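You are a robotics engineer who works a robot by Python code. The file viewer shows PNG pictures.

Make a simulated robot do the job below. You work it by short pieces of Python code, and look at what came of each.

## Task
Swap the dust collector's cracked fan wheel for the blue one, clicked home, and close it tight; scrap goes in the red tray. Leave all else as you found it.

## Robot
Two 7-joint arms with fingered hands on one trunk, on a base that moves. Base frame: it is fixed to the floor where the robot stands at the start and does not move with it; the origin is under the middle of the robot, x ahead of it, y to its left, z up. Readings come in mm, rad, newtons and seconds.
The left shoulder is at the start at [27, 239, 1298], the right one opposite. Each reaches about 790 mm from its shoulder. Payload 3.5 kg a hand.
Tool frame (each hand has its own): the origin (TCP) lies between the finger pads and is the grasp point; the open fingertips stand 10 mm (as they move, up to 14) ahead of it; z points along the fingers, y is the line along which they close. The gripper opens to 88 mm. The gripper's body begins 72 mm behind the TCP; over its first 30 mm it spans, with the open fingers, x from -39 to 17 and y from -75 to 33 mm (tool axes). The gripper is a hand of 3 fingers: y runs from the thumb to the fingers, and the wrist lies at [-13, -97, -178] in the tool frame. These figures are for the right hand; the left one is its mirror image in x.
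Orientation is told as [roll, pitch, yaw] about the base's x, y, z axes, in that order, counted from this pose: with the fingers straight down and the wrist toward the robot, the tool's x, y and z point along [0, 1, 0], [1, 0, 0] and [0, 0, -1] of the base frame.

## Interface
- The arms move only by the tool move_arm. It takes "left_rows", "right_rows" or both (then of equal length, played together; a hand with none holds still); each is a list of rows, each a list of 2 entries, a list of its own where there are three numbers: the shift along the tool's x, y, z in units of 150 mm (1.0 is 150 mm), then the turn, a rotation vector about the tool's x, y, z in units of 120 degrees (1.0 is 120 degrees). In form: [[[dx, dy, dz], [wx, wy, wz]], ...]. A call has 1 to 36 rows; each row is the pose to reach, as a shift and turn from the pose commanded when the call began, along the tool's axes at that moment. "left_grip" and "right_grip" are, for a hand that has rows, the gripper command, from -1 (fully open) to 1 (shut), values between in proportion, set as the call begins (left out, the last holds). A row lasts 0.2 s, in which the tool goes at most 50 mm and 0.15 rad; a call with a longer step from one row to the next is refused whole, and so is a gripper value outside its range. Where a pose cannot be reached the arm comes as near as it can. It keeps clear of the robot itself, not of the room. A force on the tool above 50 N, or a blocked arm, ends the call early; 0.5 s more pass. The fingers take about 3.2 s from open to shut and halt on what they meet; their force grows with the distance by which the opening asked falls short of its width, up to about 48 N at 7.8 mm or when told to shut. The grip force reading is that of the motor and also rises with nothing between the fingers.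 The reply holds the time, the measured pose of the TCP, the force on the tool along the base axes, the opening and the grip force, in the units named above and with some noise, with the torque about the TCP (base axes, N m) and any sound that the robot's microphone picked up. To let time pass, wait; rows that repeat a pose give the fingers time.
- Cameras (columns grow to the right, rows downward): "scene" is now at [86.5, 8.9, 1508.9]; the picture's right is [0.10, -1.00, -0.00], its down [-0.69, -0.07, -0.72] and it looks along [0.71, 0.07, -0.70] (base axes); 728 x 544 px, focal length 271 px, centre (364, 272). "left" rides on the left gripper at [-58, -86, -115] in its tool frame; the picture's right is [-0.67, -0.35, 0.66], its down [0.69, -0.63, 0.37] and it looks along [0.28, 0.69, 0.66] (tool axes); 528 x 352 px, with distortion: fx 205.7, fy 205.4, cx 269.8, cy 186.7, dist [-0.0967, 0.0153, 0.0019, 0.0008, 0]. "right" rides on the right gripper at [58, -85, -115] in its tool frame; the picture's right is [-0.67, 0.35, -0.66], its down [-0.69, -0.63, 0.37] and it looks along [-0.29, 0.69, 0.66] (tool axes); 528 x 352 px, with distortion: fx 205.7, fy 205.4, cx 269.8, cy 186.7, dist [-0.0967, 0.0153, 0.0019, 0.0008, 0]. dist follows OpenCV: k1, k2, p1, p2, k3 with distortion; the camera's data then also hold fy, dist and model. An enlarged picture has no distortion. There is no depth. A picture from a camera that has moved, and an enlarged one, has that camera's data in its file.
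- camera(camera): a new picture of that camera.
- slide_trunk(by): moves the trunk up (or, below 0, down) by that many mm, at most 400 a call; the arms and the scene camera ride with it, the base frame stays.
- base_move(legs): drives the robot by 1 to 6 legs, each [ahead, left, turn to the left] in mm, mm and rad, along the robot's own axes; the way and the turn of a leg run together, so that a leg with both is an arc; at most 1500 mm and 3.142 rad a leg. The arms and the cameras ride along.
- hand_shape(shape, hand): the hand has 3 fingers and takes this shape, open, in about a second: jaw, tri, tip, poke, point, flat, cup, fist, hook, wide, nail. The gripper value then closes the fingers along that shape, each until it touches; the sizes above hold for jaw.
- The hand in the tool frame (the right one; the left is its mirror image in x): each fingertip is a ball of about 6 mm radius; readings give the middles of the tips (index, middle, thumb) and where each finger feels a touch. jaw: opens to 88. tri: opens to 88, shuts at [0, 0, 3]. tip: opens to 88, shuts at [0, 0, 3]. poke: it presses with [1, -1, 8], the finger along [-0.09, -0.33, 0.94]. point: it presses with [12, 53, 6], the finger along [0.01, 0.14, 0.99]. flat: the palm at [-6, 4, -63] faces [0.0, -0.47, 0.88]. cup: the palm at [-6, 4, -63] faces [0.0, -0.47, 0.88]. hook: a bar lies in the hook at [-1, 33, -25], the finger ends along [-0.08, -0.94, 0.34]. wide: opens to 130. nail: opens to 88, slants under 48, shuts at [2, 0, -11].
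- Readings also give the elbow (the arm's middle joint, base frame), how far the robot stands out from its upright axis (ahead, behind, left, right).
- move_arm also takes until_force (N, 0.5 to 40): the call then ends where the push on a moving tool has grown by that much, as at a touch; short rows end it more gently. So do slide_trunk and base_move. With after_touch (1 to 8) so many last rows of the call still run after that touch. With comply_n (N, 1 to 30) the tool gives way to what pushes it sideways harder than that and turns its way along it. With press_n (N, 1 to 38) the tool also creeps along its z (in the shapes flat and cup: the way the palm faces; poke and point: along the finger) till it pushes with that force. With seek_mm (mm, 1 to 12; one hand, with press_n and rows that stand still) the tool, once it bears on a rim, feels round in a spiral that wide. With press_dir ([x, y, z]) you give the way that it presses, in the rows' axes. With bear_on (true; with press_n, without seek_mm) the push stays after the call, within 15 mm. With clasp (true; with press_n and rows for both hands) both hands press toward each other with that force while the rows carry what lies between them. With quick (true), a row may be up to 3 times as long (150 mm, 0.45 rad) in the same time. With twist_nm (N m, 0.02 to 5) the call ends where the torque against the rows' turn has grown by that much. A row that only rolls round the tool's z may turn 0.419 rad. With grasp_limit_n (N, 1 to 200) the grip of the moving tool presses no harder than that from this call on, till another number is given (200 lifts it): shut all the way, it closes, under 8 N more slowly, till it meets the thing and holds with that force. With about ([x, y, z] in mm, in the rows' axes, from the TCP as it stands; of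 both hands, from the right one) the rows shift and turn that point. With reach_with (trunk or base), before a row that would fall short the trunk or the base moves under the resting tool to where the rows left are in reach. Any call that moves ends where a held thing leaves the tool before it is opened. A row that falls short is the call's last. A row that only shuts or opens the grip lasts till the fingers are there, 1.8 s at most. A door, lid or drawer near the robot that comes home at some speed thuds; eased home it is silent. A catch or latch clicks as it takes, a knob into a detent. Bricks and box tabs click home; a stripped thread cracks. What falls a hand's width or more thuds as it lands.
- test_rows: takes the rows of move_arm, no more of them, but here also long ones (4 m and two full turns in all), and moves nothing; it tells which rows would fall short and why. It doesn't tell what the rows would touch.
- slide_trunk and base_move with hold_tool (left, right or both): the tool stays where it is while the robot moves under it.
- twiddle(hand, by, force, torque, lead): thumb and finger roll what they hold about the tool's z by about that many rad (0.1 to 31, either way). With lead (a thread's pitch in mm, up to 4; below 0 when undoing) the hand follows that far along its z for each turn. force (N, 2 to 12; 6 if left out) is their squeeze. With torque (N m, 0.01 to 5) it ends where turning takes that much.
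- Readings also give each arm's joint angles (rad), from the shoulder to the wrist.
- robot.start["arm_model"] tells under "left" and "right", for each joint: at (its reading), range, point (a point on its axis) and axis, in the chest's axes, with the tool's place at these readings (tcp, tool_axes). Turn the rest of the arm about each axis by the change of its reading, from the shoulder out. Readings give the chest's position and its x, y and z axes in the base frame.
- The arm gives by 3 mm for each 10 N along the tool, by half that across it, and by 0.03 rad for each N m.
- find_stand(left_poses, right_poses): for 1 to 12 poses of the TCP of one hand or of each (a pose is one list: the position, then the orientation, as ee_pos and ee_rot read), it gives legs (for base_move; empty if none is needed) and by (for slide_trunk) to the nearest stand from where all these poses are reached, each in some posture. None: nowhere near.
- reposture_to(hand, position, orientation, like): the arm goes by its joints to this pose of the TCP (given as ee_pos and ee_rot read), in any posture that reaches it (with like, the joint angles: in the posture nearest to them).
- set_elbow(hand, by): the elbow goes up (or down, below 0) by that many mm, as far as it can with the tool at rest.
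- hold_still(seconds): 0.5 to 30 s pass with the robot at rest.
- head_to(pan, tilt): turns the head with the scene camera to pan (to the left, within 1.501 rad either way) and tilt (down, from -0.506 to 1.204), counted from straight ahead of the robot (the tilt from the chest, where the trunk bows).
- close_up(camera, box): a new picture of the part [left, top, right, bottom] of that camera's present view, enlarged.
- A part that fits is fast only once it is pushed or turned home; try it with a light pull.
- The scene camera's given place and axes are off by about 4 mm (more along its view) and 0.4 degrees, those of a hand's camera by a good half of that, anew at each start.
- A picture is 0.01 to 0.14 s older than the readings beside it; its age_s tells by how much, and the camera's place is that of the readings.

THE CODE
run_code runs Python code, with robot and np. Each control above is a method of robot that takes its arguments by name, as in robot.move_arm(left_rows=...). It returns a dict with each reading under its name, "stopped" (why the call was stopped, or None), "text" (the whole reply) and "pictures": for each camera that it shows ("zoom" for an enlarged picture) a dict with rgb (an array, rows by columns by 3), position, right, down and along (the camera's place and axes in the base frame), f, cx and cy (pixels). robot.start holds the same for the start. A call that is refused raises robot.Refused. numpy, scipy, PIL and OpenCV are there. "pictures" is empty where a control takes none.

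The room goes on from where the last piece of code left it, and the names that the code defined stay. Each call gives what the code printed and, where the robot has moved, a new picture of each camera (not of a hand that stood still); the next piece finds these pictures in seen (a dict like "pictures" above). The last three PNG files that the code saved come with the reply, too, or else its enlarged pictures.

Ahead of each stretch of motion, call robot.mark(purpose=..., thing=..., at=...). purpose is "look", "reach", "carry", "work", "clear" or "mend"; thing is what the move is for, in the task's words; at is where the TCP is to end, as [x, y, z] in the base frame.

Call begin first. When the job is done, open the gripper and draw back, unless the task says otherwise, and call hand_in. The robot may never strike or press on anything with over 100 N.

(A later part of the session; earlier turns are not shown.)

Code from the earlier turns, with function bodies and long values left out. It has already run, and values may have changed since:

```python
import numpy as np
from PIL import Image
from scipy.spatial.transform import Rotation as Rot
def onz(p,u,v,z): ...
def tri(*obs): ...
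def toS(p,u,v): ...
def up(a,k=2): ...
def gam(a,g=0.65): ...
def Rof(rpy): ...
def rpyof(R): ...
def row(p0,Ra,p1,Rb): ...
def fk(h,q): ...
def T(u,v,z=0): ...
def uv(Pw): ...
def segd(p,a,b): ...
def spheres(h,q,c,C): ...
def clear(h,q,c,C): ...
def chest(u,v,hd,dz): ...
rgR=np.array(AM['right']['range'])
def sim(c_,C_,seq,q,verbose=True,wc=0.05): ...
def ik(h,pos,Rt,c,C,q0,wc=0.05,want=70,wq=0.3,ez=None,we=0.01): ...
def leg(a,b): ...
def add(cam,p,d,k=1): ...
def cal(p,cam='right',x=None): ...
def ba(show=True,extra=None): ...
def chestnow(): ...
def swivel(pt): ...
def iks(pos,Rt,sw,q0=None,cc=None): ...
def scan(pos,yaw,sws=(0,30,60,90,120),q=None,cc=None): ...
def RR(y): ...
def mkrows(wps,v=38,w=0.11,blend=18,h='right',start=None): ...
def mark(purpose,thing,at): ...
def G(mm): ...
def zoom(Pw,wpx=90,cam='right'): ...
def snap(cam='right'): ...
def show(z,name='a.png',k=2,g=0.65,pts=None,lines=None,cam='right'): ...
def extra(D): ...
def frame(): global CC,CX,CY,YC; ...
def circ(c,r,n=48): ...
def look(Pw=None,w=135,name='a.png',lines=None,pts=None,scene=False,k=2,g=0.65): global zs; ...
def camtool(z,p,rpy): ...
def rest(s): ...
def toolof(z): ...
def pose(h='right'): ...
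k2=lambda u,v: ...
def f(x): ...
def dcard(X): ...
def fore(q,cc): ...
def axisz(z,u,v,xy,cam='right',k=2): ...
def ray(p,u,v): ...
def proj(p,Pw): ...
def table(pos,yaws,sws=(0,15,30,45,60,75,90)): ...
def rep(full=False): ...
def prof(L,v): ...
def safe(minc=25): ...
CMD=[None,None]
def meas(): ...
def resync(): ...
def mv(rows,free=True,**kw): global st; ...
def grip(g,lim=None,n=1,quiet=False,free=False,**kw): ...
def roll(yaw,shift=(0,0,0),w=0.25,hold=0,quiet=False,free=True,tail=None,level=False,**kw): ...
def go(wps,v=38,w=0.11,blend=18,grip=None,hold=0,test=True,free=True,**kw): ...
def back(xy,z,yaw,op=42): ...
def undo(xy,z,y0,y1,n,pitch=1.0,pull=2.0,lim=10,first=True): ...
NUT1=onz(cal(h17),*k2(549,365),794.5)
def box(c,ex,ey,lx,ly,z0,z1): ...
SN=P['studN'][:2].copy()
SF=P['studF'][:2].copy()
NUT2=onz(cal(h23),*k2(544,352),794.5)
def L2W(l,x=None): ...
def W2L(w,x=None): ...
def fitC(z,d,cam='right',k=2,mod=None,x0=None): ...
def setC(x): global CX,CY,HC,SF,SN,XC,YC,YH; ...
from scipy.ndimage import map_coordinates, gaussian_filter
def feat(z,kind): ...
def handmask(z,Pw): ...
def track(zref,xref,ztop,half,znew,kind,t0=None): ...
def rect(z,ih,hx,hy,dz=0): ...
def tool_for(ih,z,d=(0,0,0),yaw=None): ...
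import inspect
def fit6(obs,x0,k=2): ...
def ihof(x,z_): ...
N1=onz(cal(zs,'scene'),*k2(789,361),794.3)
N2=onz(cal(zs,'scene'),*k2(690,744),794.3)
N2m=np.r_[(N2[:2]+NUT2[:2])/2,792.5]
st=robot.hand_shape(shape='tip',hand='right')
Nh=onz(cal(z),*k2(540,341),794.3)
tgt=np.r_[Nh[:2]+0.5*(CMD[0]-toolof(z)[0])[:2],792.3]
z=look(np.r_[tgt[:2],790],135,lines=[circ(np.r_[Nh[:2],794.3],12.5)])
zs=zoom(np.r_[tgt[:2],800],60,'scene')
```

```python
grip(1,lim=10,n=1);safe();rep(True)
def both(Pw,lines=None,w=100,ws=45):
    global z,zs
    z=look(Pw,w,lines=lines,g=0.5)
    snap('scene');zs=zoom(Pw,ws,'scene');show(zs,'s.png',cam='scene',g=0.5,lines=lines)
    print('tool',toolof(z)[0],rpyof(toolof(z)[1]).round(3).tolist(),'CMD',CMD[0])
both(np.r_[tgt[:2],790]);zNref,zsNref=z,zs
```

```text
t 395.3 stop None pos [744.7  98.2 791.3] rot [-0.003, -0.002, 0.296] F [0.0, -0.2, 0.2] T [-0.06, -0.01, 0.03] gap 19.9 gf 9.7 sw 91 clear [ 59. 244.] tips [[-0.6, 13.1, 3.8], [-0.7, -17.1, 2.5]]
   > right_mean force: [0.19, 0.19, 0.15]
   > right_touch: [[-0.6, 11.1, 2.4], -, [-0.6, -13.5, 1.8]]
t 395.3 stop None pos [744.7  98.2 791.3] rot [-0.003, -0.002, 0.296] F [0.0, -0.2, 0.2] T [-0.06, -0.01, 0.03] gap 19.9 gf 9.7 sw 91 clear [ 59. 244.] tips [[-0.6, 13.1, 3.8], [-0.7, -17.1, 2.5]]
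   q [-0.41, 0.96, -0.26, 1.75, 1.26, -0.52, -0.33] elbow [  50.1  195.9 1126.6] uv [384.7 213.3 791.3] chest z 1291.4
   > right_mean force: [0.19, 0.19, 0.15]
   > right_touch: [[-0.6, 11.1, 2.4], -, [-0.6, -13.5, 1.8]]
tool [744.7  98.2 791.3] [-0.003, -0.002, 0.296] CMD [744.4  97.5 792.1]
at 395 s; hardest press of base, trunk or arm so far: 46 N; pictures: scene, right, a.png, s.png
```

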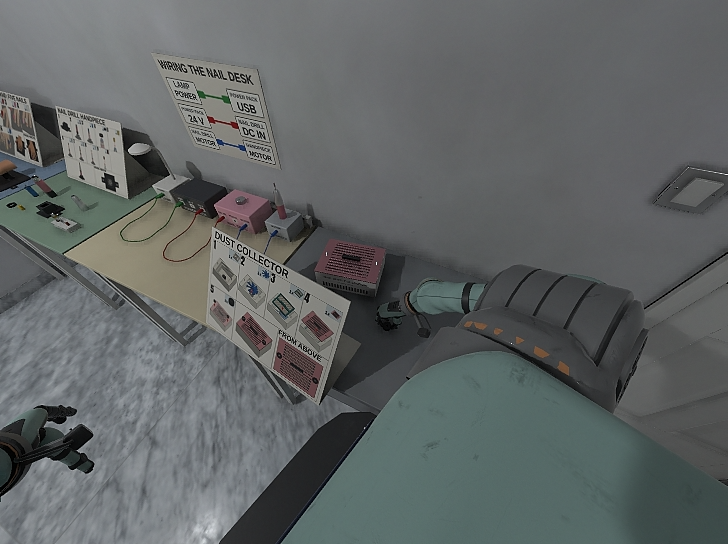

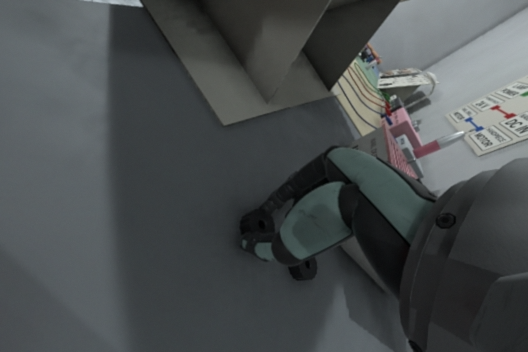

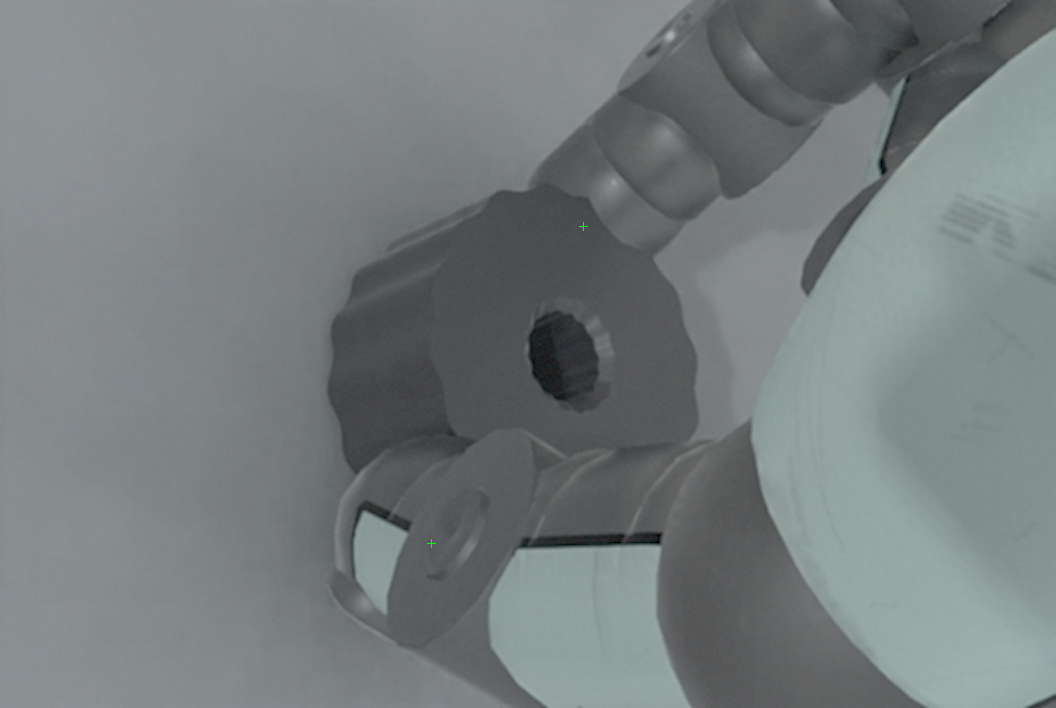

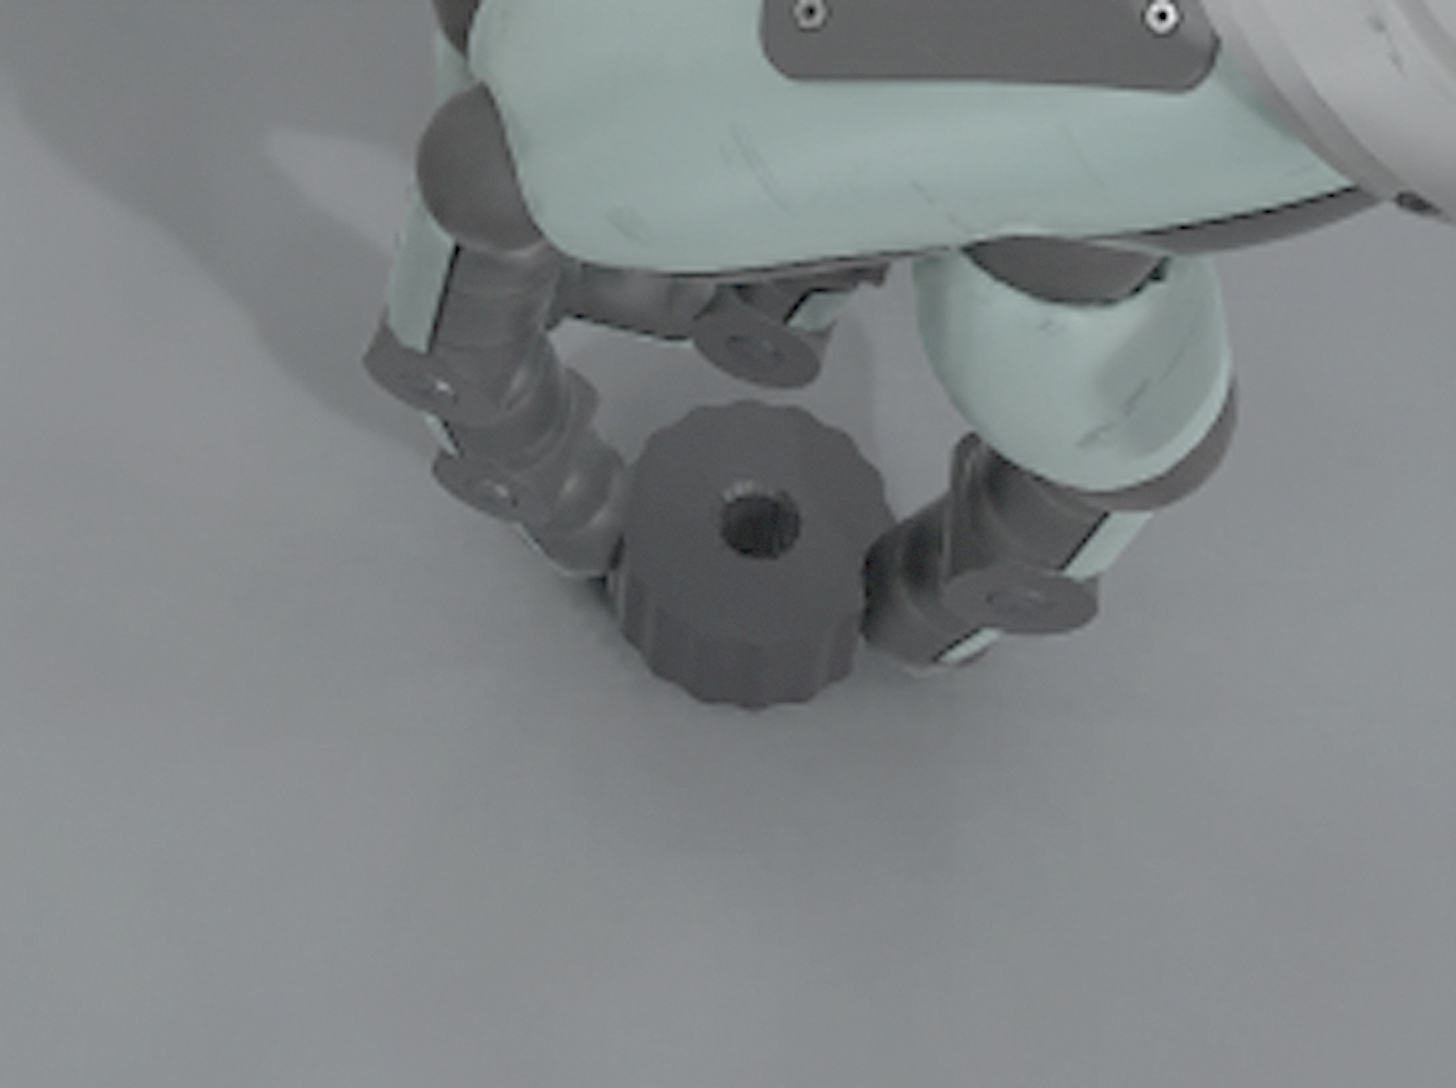

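```python
Nh=onz(cal(z),*k2(570,354),794.3);Ns=onz(cal(zs,'scene'),*k2(762,519),794.3);p_,R_=toolof(z);NT=R_.T@(Nh-p_);print(Nh,Ns,NT)
Rt_=Rof([0,0,0.36]);pt_=np.r_[SF,872.6+12+8]-Rt_@NT;print(pt_)
mark('carry','thumb nut',np.r_[pt_[:2],873])
go([(CMD[0]+[0,0,30],None),(T(395,260,880),0.3),(T(450,325,908),0.32),(pt_+[-30,-5,12],Rt_),(pt_,Rt_)],v=34,w=0.1,blend=14);safe()
both(np.r_[SF,878],lines=[circ(np.r_[SF,872.6],2),circ(np.r_[SF,859.8],3)])
```

```text
[743.2  96.8 794.3] [744.   95.  794.3] [-0.9 -1.9 -3. ]
[1023.8   18.3  889.6]
t 398.6 stop None pos [1025.4   19.   889.7] rot [0.004, 0.0, 0.359] F [-0.4, -0.3, 0.1] T [0.0, 0.02, 0.03] gap 19.4 gf 9.9 sw 64 clear [154. 112.] tips [[-0.6, 13.1, 3.8], [-0.7, -17.1, 2.5]]
   > right_touch: [[0.4, 11.1, 2.2], -, [0.3, -13.5, 2.2]]
tool [1025.4   19.   889.7] [0.004, 0.0, 0.359] CMD [1024.3   18.4  889.7]
at 399 s; hardest press of base, trunk or arm so far: 46 N; pictures: scene, right, a.png, s.png
```

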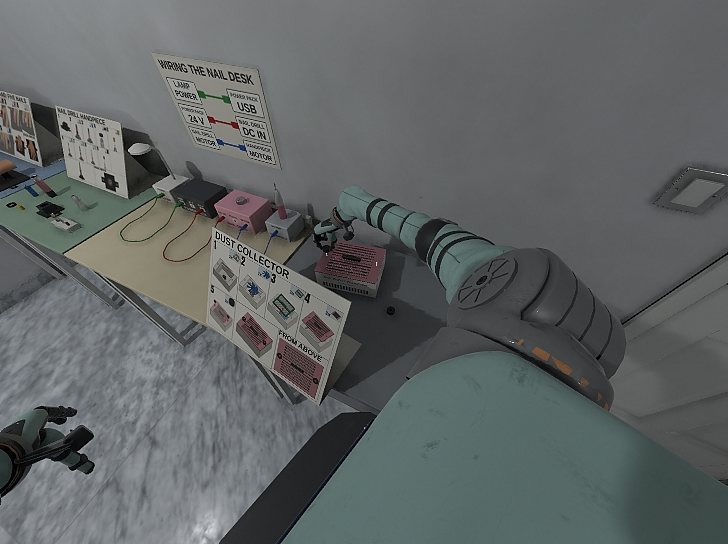

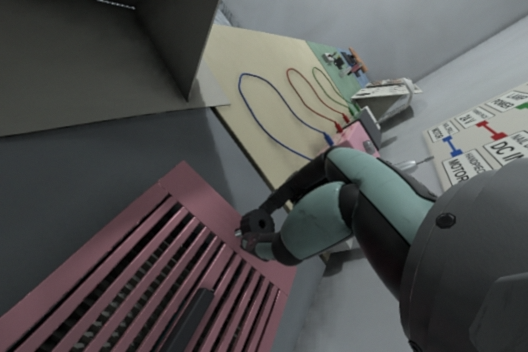

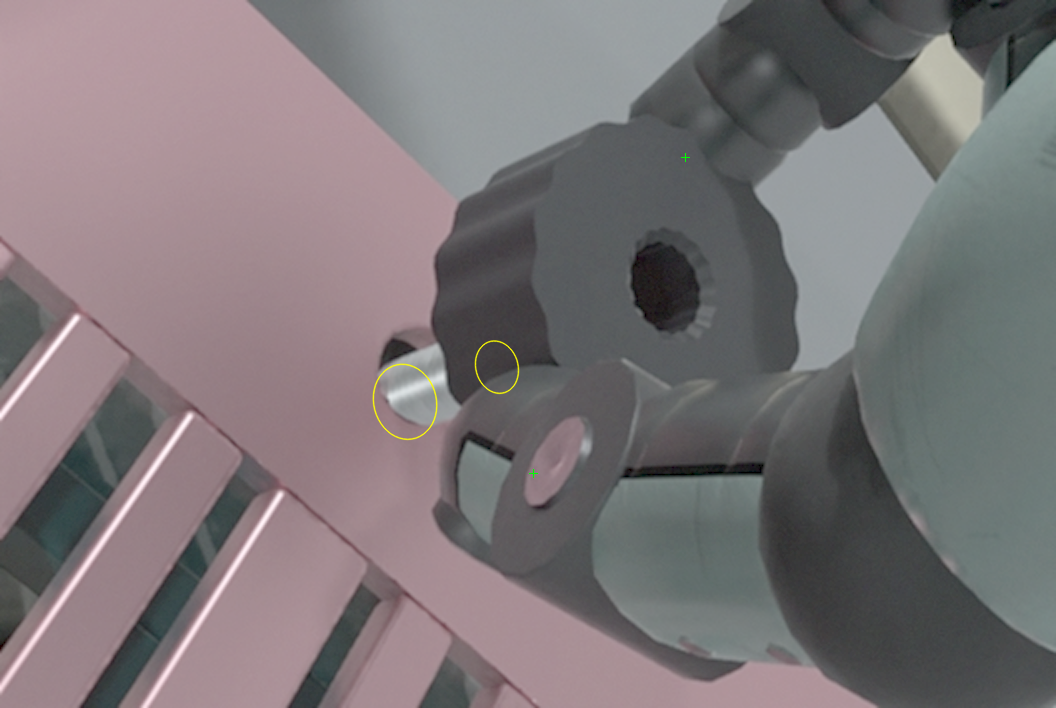

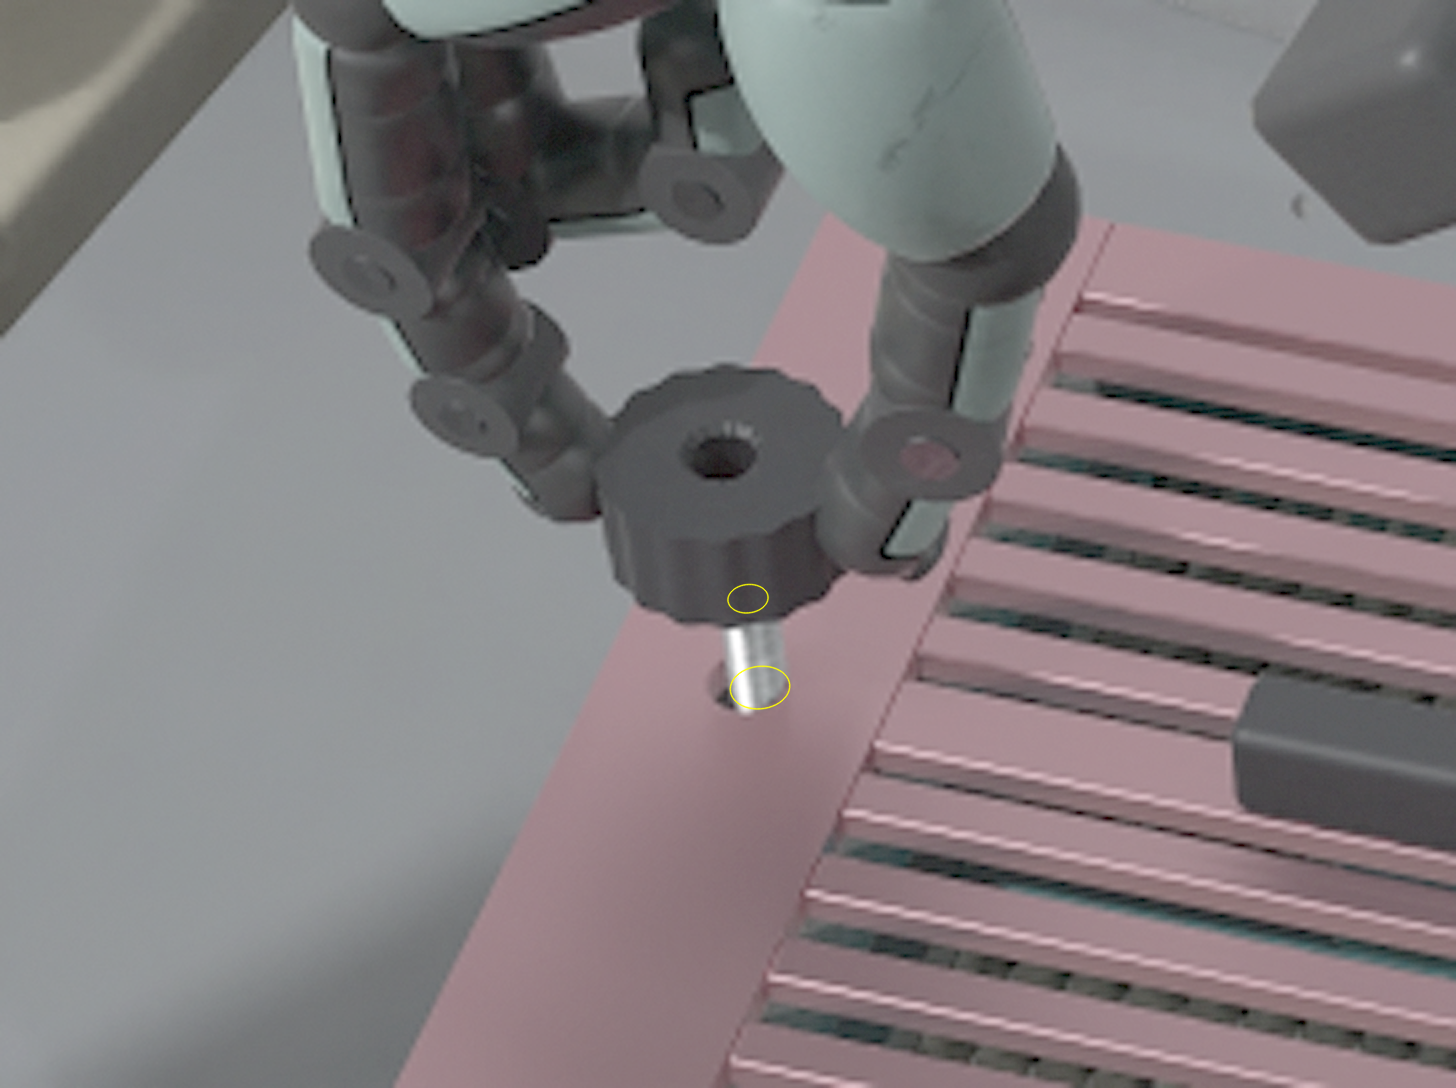

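```python
def offs(hn,hs,sn,ss,zs_=864.,zh_=864.):
    p_,R_=toolof(z);zt=(p_+R_@NT)[2];A=[];b=[]
    for pic,cam,n_,s_,zz in ((z,'right',hn,hs,zh_),(zs,'scene',sn,ss,zs_)):
        c=cal(pic,cam);Pn=onz(c,*k2(*n_),zt);Ps=onz(c,*k2(*s_),zz);d=(Ps-c['position'])[:2];d/=np.linalg.norm(d);n=np.array([-d[1],d[0]])
        A.append(n);b.append(n@(Pn-Ps)[:2]);print(cam,Pn,Ps,'n',n.round(2).tolist(),'off',round(b[-1],2))
    o=np.linalg.solve(A,b);print('nut - stud',o.round(2).tolist(),'in tool',R_.T@(onz(cal(z),*k2(*hn),zt)-p_));return o
o=offs((672,284),(443,382),(723,451),(754,640),866.5,864)
```

```text
right [1024.1   17.5  892.7] [1023.5   16.9  864. ] n [0.25, 0.97] off 0.73
scene [1023.1   16.7  892.7] [1022.4   16.7  866.5] n [0.72, 0.7] off 0.53
nut - stud [0.0, 0.75] in tool [-1.  -1.8 -3. ]
at 399 s; hardest press of base, trunk or arm so far: 46 N; pictures: none, as the robot has not moved
```

```python
p_=CMD[0]-np.r_[o,0]
go([(p_+[0,0,-5],None),(p_+[0,0,-18.5],None)],v=2.5,blend=1,until_force=2.5,free=False)
both(np.r_[SF,872],lines=[circ(np.r_[SF,872.6],2)])
```

```text
t 400.7 stop None pos [1024.3   18.7  872.4] rot [0.003, -0.002, 0.358] F [0.0, 0.9, 1.9] T [0.01, -0.01, -0.02] gap 18.9 gf 9.9 sw 62 clear [141. 111.] tips [[-0.6, 13.1, 3.8], [-0.7, -17.1, 2.5]]
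   > right_touch: [[0.1, 10.8, 2.9], -, [0.3, -13.5, 2.3]]
tool [1024.3   18.7  872.4] [0.003, -0.002, 0.358] CMD [1024.3   17.7  871.2]
at 401 s; hardest press of base, trunk or arm so far: 46 N; pictures: scene, right, a.png, s.png
```

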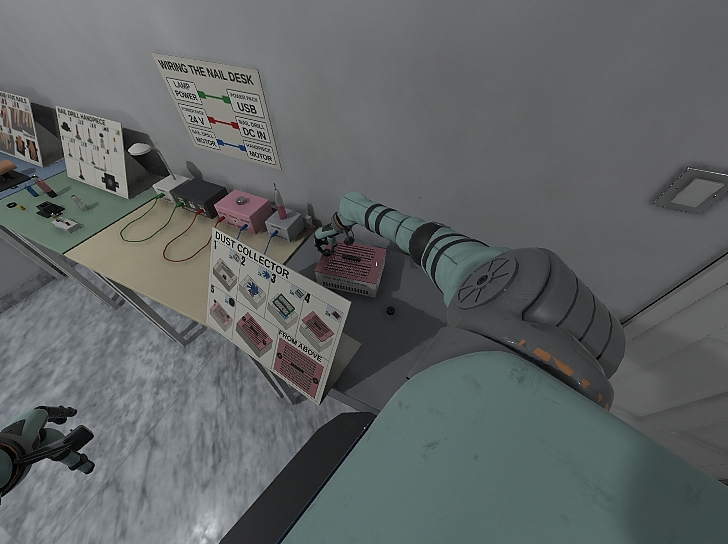

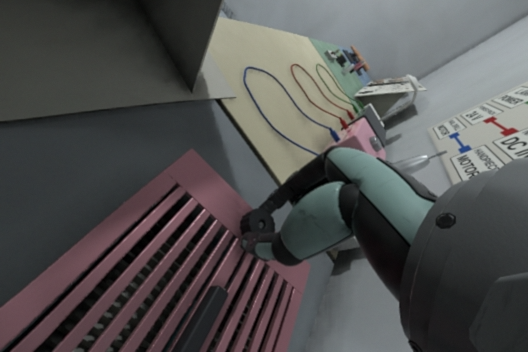

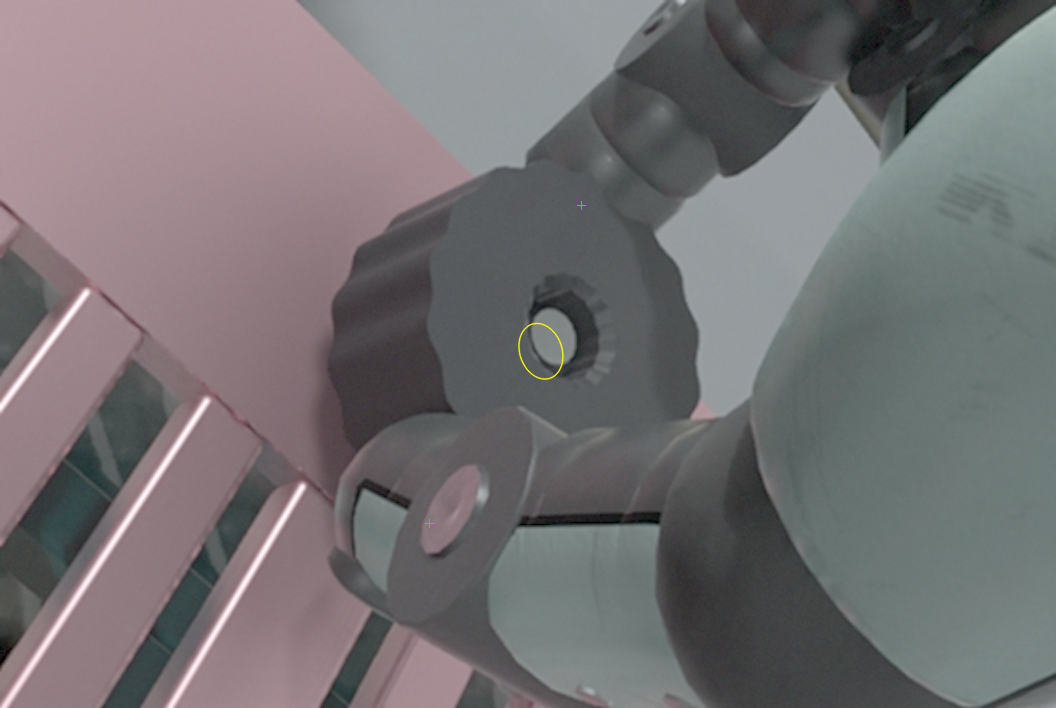

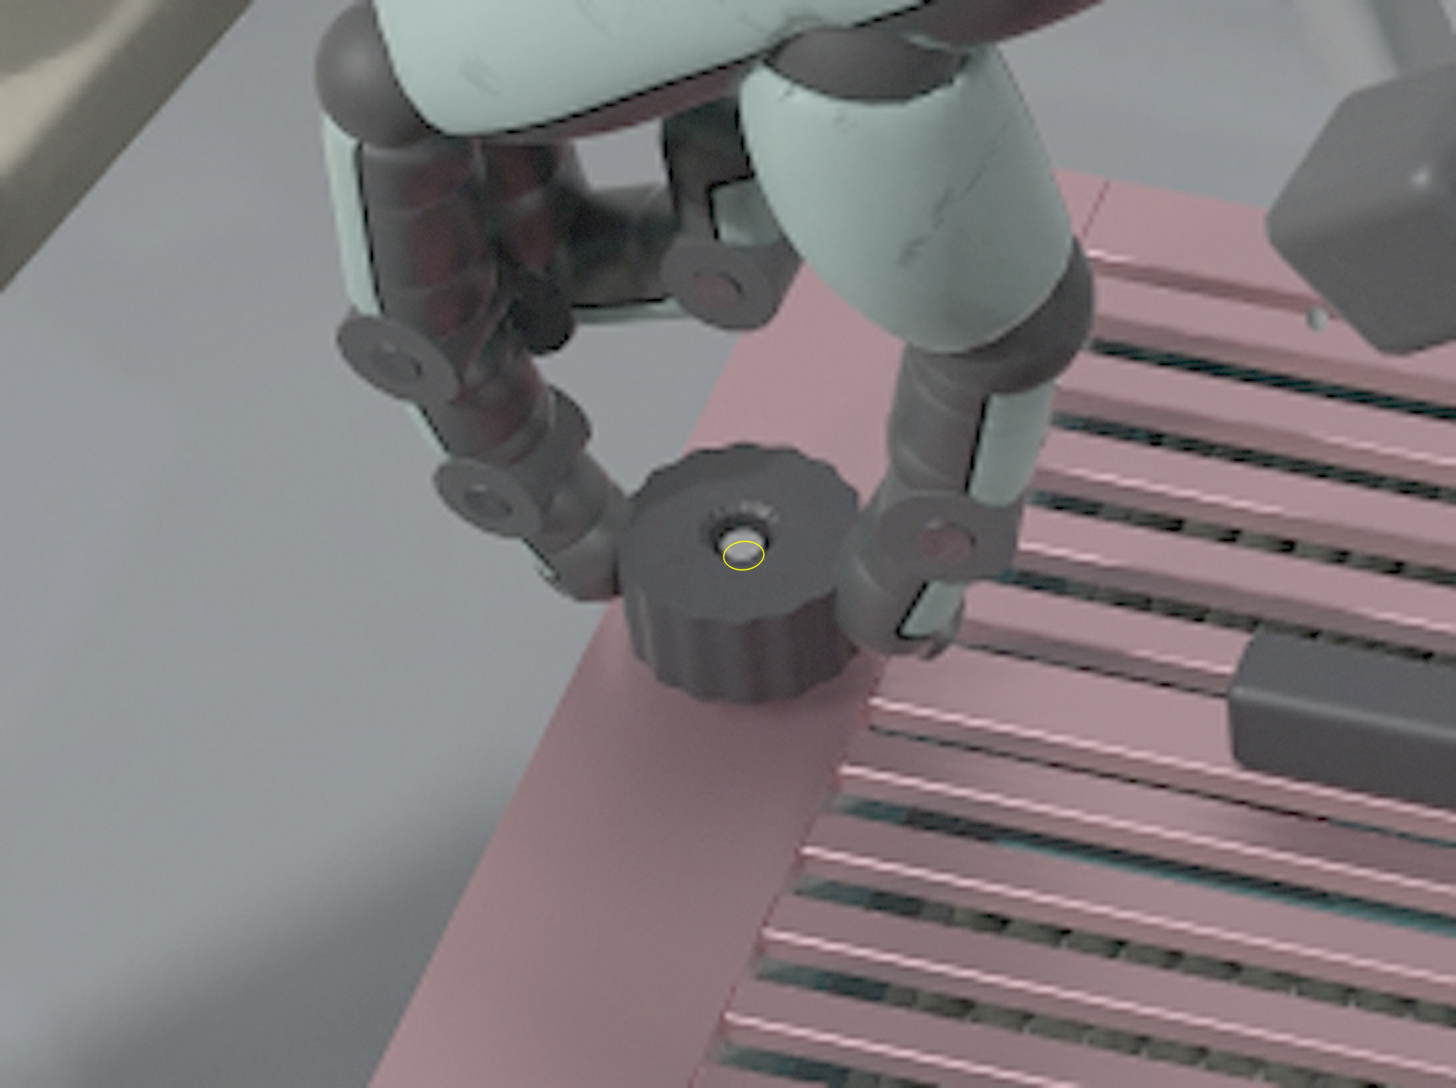

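```python
def turn(yaw,c=(0,0),dz=0.,w=0.25,hold=0,**kw):
    p,R=CMD;d=-(yaw-rpyof(R)[2]);c=np.r_[c[0],c[1],0.];s=R.T@np.array([0,0,dz])
    rows=[[list(map(float,(s*t+c-Rot.from_euler('z',d*t).apply(c))/150)),[0,0,float(d*t/np.radians(120))]] for t in prof(abs(d),w)]
    mv(rows+[rows[-1]]*hold,free=False,**kw)
def snd(): return [l for l in st['text'].split('\n') if 'sound' in l or 'heard' in l or 'micro' in l]
mark('work','thumb nut',np.r_[SF,870])
turn(-1.42,NT[:2],dz=-0.35,twist_nm=0.2);rep(True);print(snd());safe()
z=look(np.r_[SF,872],100,g=0.5,lines=[circ(np.r_[SF,873.5],2)]);print(toolof(z)[0],CMD[0],SF)
```

```text
t 402.8 stop None pos [1024.6   15.   871.9] rot [0.001, -0.004, -1.415] F [0.5, 1.1, 2.4] T [0.02, 0.03, 0.0] gap 18.5 gf 10.1 sw 43 clear [ 58. 122.] tips [[-0.3, 12.7, 3.1], [0.0, -17.8, 2.0]]
   q [0.64, 0.54, -0.3, 0.95, 0.51, -1.64, 1.96] elbow [ 359.7  165.3 1100.5] uv [647.  341.6 871.9] chest z 1291.8
   > right_touch: [[-0.3, 8.9, 2.9], -, [1.0, -14.3, 1.6]]
[]
[1024.6   15.   871.9] [1024.1   14.4  870.8] [1022.4   16.8]
at 403 s; hardest press of base, trunk or arm so far: 46 N; pictures: scene, right, a.png
```

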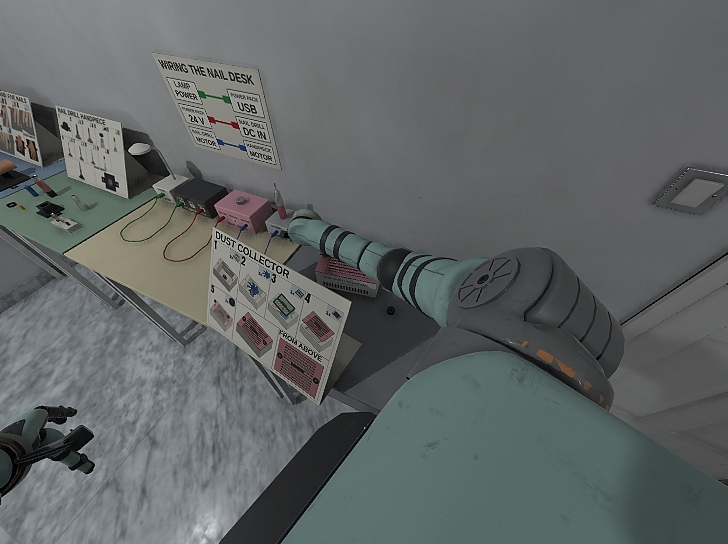

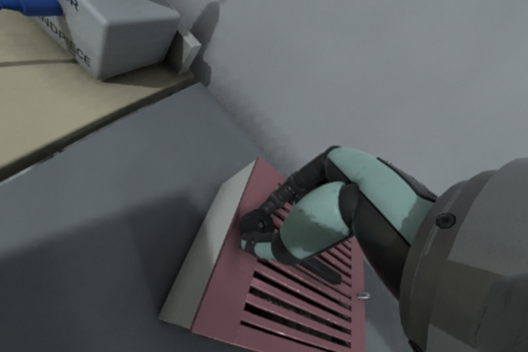

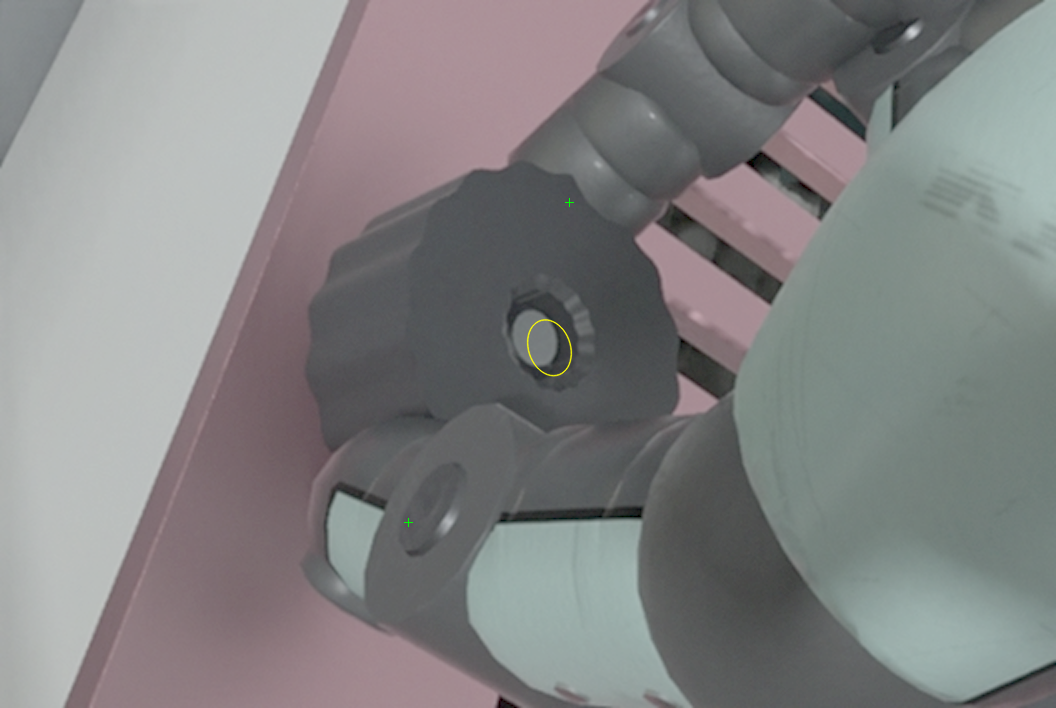

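```python
AF=np.array([1023.3,17.0]);SH=[]
def doup(xy,z,y0,y1,n,zmin=869.8,lim=10,tw=0.15,push=0.8,pitch=1.25,op=40):
    for i in range(n):
        back(xy,max(z,zmin),y0,op)
        if swivel(spheres('right',np.array(st['right_joint angles']),*chestnow())[4])<42: rep(True);raise RuntimeError('elbow')
        grip(1,lim=lim,quiet=True);safe()
        snap('scene');SH.append(zoom(np.r_[xy,872],24,'scene')['rgb'])
        drop=pitch*(y0-y1)/6.283;p0=meas()[0];F0=st['right_contact_force']
        turn(y1,dz=-drop-(push if z>zmin+1 else 0),twist_nm=tw);z-=drop
        print(i,'p0',p0,'F0',F0,snd());rep()
        if st['stopped']: break
        safe()
    return z
def strip(n=6): Image.fromarray(np.hstack([gam(a,0.5)[100:444,214:514] for a in SH[-n:]])).save('b.png')
zt_=doup(AF,872.6,0.38,-1.42,3)
z=look(np.r_[SF,872],100,g=0.5,lines=[circ(np.r_[AF,873.5],2)]);strip()
```

```text
0 p0 [1023.5   15.9  872.5] F0 [1.3, 0.4, -0.3] []
t 410.5 stop None pos [1024.3   17.   871.2] rot [0.002, -0.004, -1.418] F [3.6, -1.9, 0.3] T [-0.06, -0.01, 0.04] gap 19.5 gf 9.9 sw 48 clear [ 64. 124.] tips [[-0.3, 15.1, 2.6], [0.2, -15.7, 1.7]]
   > right_touch: [[0.2, 12.1, 3.4], -, [1.0, -11.8, 2.1]]
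1 p0 [1023.4   17.1  871.8] F0 [1.8, 1.6, 0.0] []
t 418.4 stop None pos [1023.5   15.7  870.4] rot [0.004, 0.003, -1.422] F [1.1, -0.8, 1.3] T [0.01, -0.01, 0.03] gap 19.6 gf 10.4 sw 53 clear [ 67. 124.] tips [[-0.6, 15.1, 2.1], [0.1, -17.1, 1.8]]
   > right_touch: [[-1.0, 11.3, 2.1], -, [0.8, -12.8, 1.8]]
2 p0 [1023.8   16.3  872.3] F0 [3.3, 0.8, -0.1] []
t 426.4 stop None pos [1022.9   15.7  870.7] rot [0.001, -0.005, -1.42] F [0.8, -1.6, 1.9] T [-0.03, 0.01, 0.02] gap 18.2 gf 10.3 sw 57 clear [ 66. 123.] tips [[0.0, 15.0, 3.9], [1.1, -17.4, 2.0]]
   > right_touch: [[-0.6, 10.8, 3.9], -, [0.3, -12.8, 2.0]]
at 426 s; hardest press of base, trunk or arm so far: 46 N; pictures: scene, a.png, b.png
```

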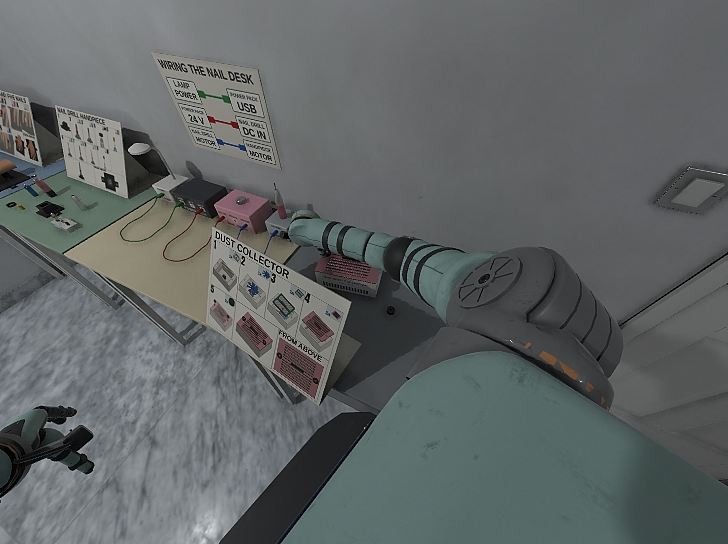

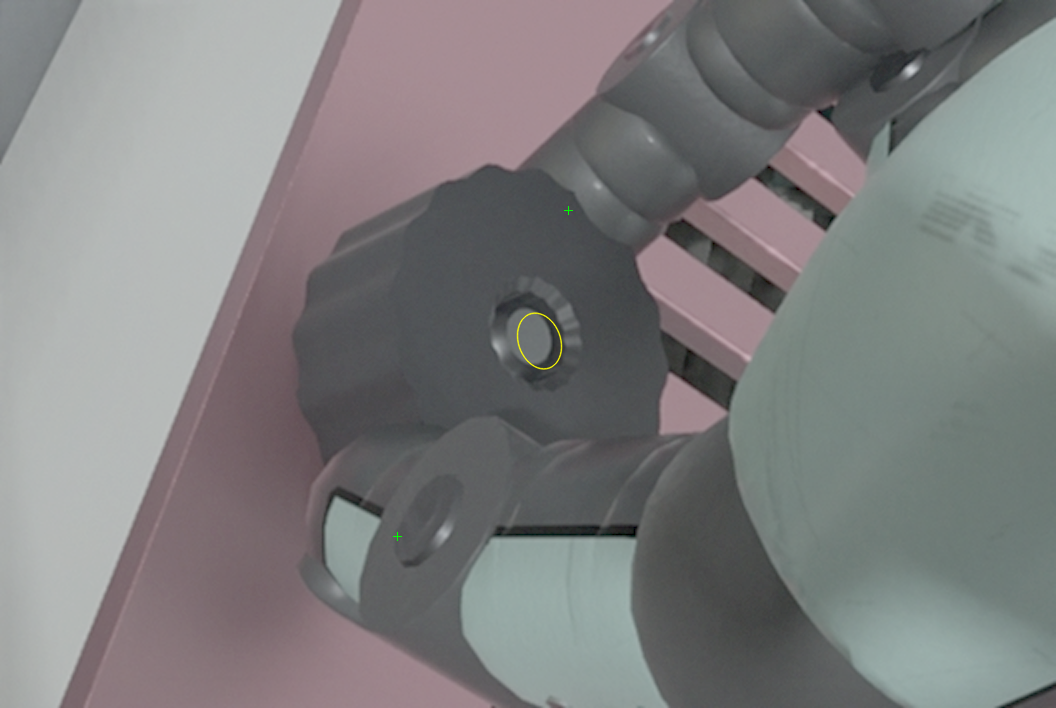

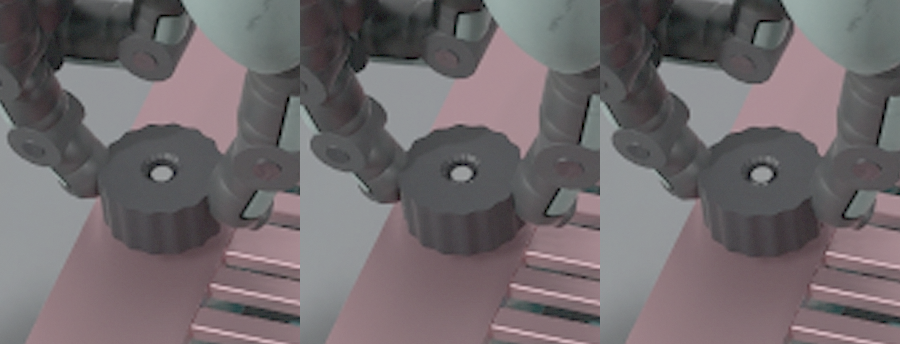

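```python
def doup(xy,z,y0,y1,n,zmin=869.9,lim=10,tw=0.15,push=0.5,pitch=1.25,op=38,c=(0,-0.7)):
    for i in range(n):
        back(xy-(Rof([0,0,y0])@np.r_[c,0])[:2],max(z,zmin),y0,op)
        if swivel(spheres('right',np.array(st['right_joint angles']),*chestnow())[4])<42: rep(True);raise RuntimeError('elbow')
        grip(1,lim=lim,quiet=True);safe()
        snap('scene');SH.append(zoom(np.r_[xy,872],24,'scene')['rgb'])
        drop=pitch*(y0-y1)/6.283;p0=meas()[0];F0=st['right_contact_force']
        turn(y1,c,dz=-drop-(push if z>zmin+1 else 0),twist_nm=tw);z-=drop
        print(i,'p0',p0,'F0',F0,snd());rep()
        if st['stopped'] or abs(st['right_torque'][2])>0.1: break
        safe()
    return z
print([k for k in st if k.startswith('right')])
```

```text
['right_ee_pos', 'right_ee_rot', 'right_contact_force', 'right_wrist_torque', 'right_finger_gap', 'right_gripper_force', 'right_shape', 'right_fingertips', 'right_touch', 'right_joint angles', 'right_elbow', "right joints allow a turn about the tool's z of"]
at 426 s; hardest press of base, trunk or arm so far: 46 N; pictures: none, as the robot has not moved
```

```python
def doup(xy,z,y0,y1,n,zmin=869.9,lim=10,tw=0.15,push=0.5,pitch=1.25,op=38,c=(0,-0.7)):
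    for i in range(n):
        back(xy-(Rof([0,0,y0])@np.r_[c,0])[:2],max(z,zmin),y0,op)
        if swivel(spheres('right',np.array(st['right_joint angles']),*chestnow())[4])<42: rep(True);raise RuntimeError('elbow')
        grip(1,lim=lim,quiet=True);safe()
        snap('scene');SH.append(zoom(np.r_[xy,872],24,'scene')['rgb'])
        drop=pitch*(y0-y1)/6.283;p0=meas()[0];F0=st['right_contact_force']
        turn(y1,c,dz=-drop-(push if z>zmin+1 else 0),twist_nm=tw);z-=drop
        print(i,'p0',p0,'F0',F0,snd());rep()
        if st['stopped'] or abs(st['right_wrist_torque'][2])>0.1: break
        safe()
    return z
zt_=doup(AF,zt_,0.38,-1.45,7)
z=look(np.r_[SF,872],100,g=0.5,lines=[circ(np.r_[AF,873.5],2)]);strip(5)
```

```text
0 p0 [1024.3   16.4  871.5] F0 [-0.5, -1.4, 0.5] []
t 434.5 stop None pos [1023.8   15.6  872. ] rot [0.003, -0.009, -1.448] F [-2.0, 2.2, 0.0] T [-0.02, 0.01, 0.01] gap 22.0 gf 10.2 sw 61 clear [ 63. 125.] tips [[0.5, 15.1, 2.8], [0.1, -17.0, 2.1]]
   > right_touch: [[0.7, 12.0, 3.2], -, [-1.6, -13.1, 2.5]]
1 p0 [1023.5   16.7  871.6] F0 [-0.8, 0.4, -0.1] []
t 442.2 stop None pos [1024.6   15.7  870.9] rot [0.002, 0.0, -1.445] F [-0.5, 1.0, 0.2] T [0.03, -0.01, 0.05] gap 21.5 gf 10.4 sw 67 clear [ 66. 124.] tips [[-0.1, 14.9, 2.4], [-0.7, -15.5, 1.8]]
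   > right_touch: [[-0.5, 11.3, 2.4], -, [-0.7, -11.8, 1.8]]
2 p0 [1023.2   15.9  870.4] F0 [1.9, -0.2, -0.7] []
t 449.9 stop None pos [1023.    15.   870.3] rot [0.002, -0.0, -1.45] F [0.4, -1.7, 0.4] T [0.0, -0.01, 0.04] gap 18.8 gf 10.2 sw 75 clear [ 67. 122.] tips [[0.0, 15.3, 2.9], [0.3, -17.3, 1.9]]
   > right_touch: [[-0.1, 11.1, 2.5], -, [-0.3, -12.1, 2.2]]
3 p0 [1025.1   17.9  870.6] F0 [1.5, 1.9, 0.1] []
t 457.5 stop None pos [1022.    14.8  871.3] rot [0.001, -0.002, -1.453] F [1.8, -2.6, 0.6] T [0.01, -0.02, 0.01] gap 17.9 gf 9.8 sw 80 clear [ 66. 123.] tips [[-0.3, 13.6, 4.2], [0.2, -18.6, 1.3]]
   > right_touch: [[-0.8, 10.5, 3.7], -, [0.3, -13.9, 2.2]]
4 p0 [1023.1   18.1  868.8] F0 [0.2, -0.8, 1.0] []
t 464.9 stop None pos [1024.7   14.8  869.8] rot [0.002, 0.006, -1.45] F [1.9, -1.2, -0.1] T [0.0, 0.01, 0.0] gap 18.9 gf 9.2 sw 87 clear [ 67. 124.] tips [[-0.1, 15.4, 3.8], [0.9, -16.9, 2.5]]
   > right_touch: [[0.1, 11.6, 3.5], -, [0.6, -13.3, 1.5]]
5 p0 [1024.3   17.1  870. ] F0 [2.4, -0.1, 0.0] []
t 472.6 stop None pos [1024.2   15.3  870.9] rot [-0.003, -0.006, -1.452] F [-0.3, -2.0, -0.6] T [-0.02, -0.04, 0.06] gap 15.7 gf 9.9 sw 86 clear [ 65. 123.] tips [[0.8, 14.4, 3.2], [-0.7, -17.9, 2.0]]
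   > right_touch: [[-0.2, 11.0, 2.7], -, [0.3, -13.6, 2.1]]
6 p0 [1023.9   16.9  869.9] F0 [-0.4, 0.4, -0.1] []
t 480.8 stop None pos [1024.8   16.9  871. ] rot [-0.001, -0.005, -1.444] F [2.3, -1.4, -0.7] T [0.01, -0.02, 0.13] gap 21.0 gf 9.9 sw 86 clear [ 64. 124.] tips [[1.3, 15.4, 3.0], [-1.5, -15.8, 2.1]]
   > right_touch: [[0.3, 12.3, 2.9], -, [-1.2, -11.7, 2.5]]
at 481 s; hardest press of base, trunk or arm so far: 46 N; pictures: scene, right, a.png, b.png
```

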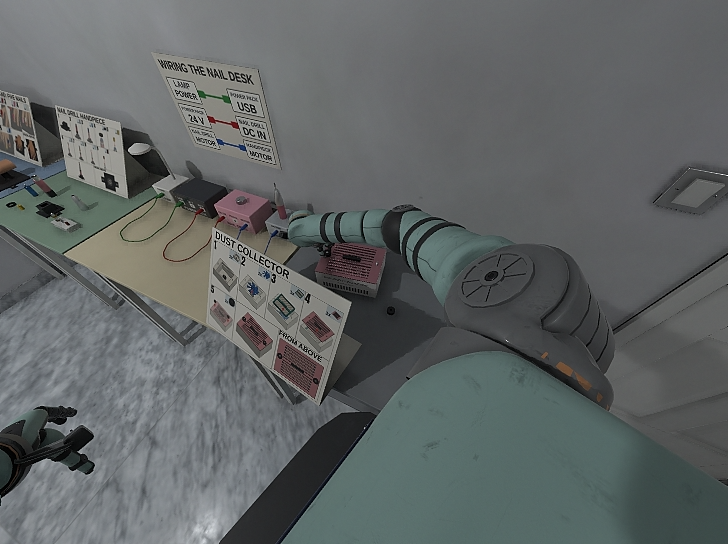

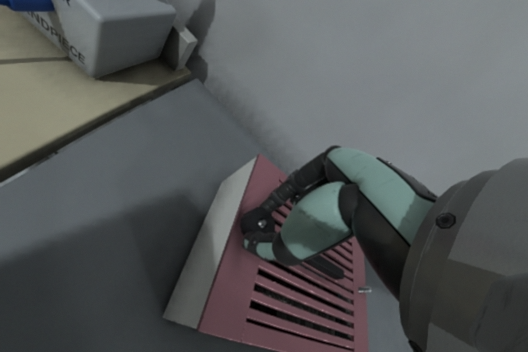

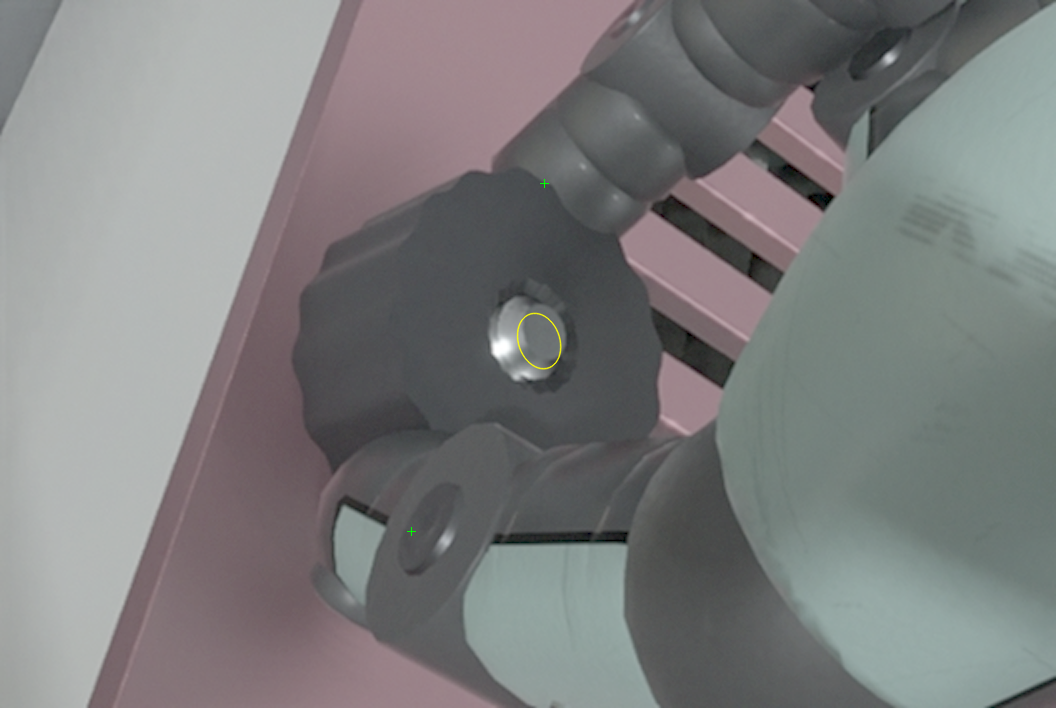

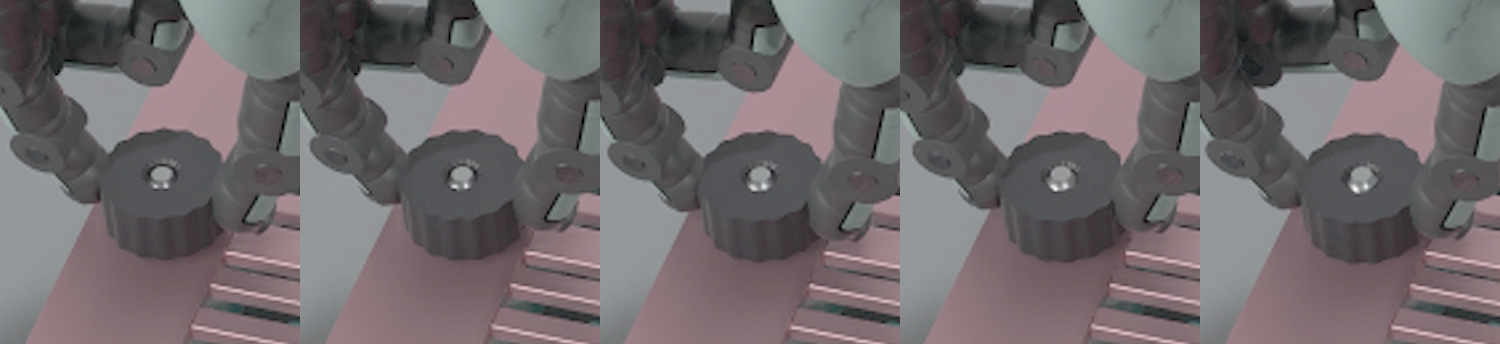

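```python
def topview(pic,xy,zz,cam='right',r=17,s=12):
    g=np.arange(-r,r,1/s);gx,gy=np.meshgrid(g,-g);u=proj(cal(pic,cam),np.c_[gx.ravel()+xy[0],gy.ravel()+xy[1],0*gx.ravel()+zz])
    return np.stack([map_coordinates(pic['rgb'][:,:,c].astype(float),[u[:,1],u[:,0]],order=1).reshape(gx.shape) for c in range(3)],2).astype(np.uint8)
TV=[topview(z,AF,872.3)]
def tv(xy):
    snap();TV.append(topview(zoom(np.r_[xy,872],88),xy,872.3));Image.fromarray(np.hstack([gam(a,0.5) for a in TV[-4:]])).save('b.png')
grip(1,lim=18);safe();tv(AF)
turn(-1.68,(0,-0.5),dz=-0.2,w=0.06,twist_nm=0.15);rep(True);print(snd());tv(AF)
z=look(np.r_[SF,872],100,g=0.5,lines=[circ(np.r_[AF,873.5],2)])
```

```text
t 481.4 stop None pos [1024.6   17.2  870.7] rot [-0.003, -0.004, -1.443] F [-0.9, -1.1, 0.0] T [-0.02, 0.01, 0.03] gap 20.1 gf 18.0 sw 86 clear [ 65. 124.] tips [[1.3, 15.4, 3.0], [0.8, -16.4, 2.3]]
   > right_mean force: [1.98, -1.27, -0.03]
   > right_touch: [[1.1, 11.8, 2.5], -, [-0.3, -12.0, 2.1]]
t 482.9 stop stopped in row 4 (right hand): the torque grew by the amount asked; the commanded pose is now the measured one pos [1024.1   16.1  869.8] rot [-0.0, 0.003, -1.581] F [3.5, -2.3, -0.3] T [0.01, 0.0, -0.03] gap 14.7 gf 17.7 sw 83 clear [ 64. 124.] tips [[2.2, 3.9, 0.3], [8.9, 0.8, -4.2]]
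   q [0.88, 0.73, -1.03, 0.85, 1.08, -1.6, 2.37] elbow [ 387.1  197.7 1163.3] uv [646.7 340.5 869.8] chest z 1292.9
   > stopped in row 4 (right hand): the torque grew by the amount asked; the commanded pose is now the measured one
[]
at 483 s; hardest press of base, trunk or arm so far: 46 N; pictures: scene, right, b.png, a.png
```

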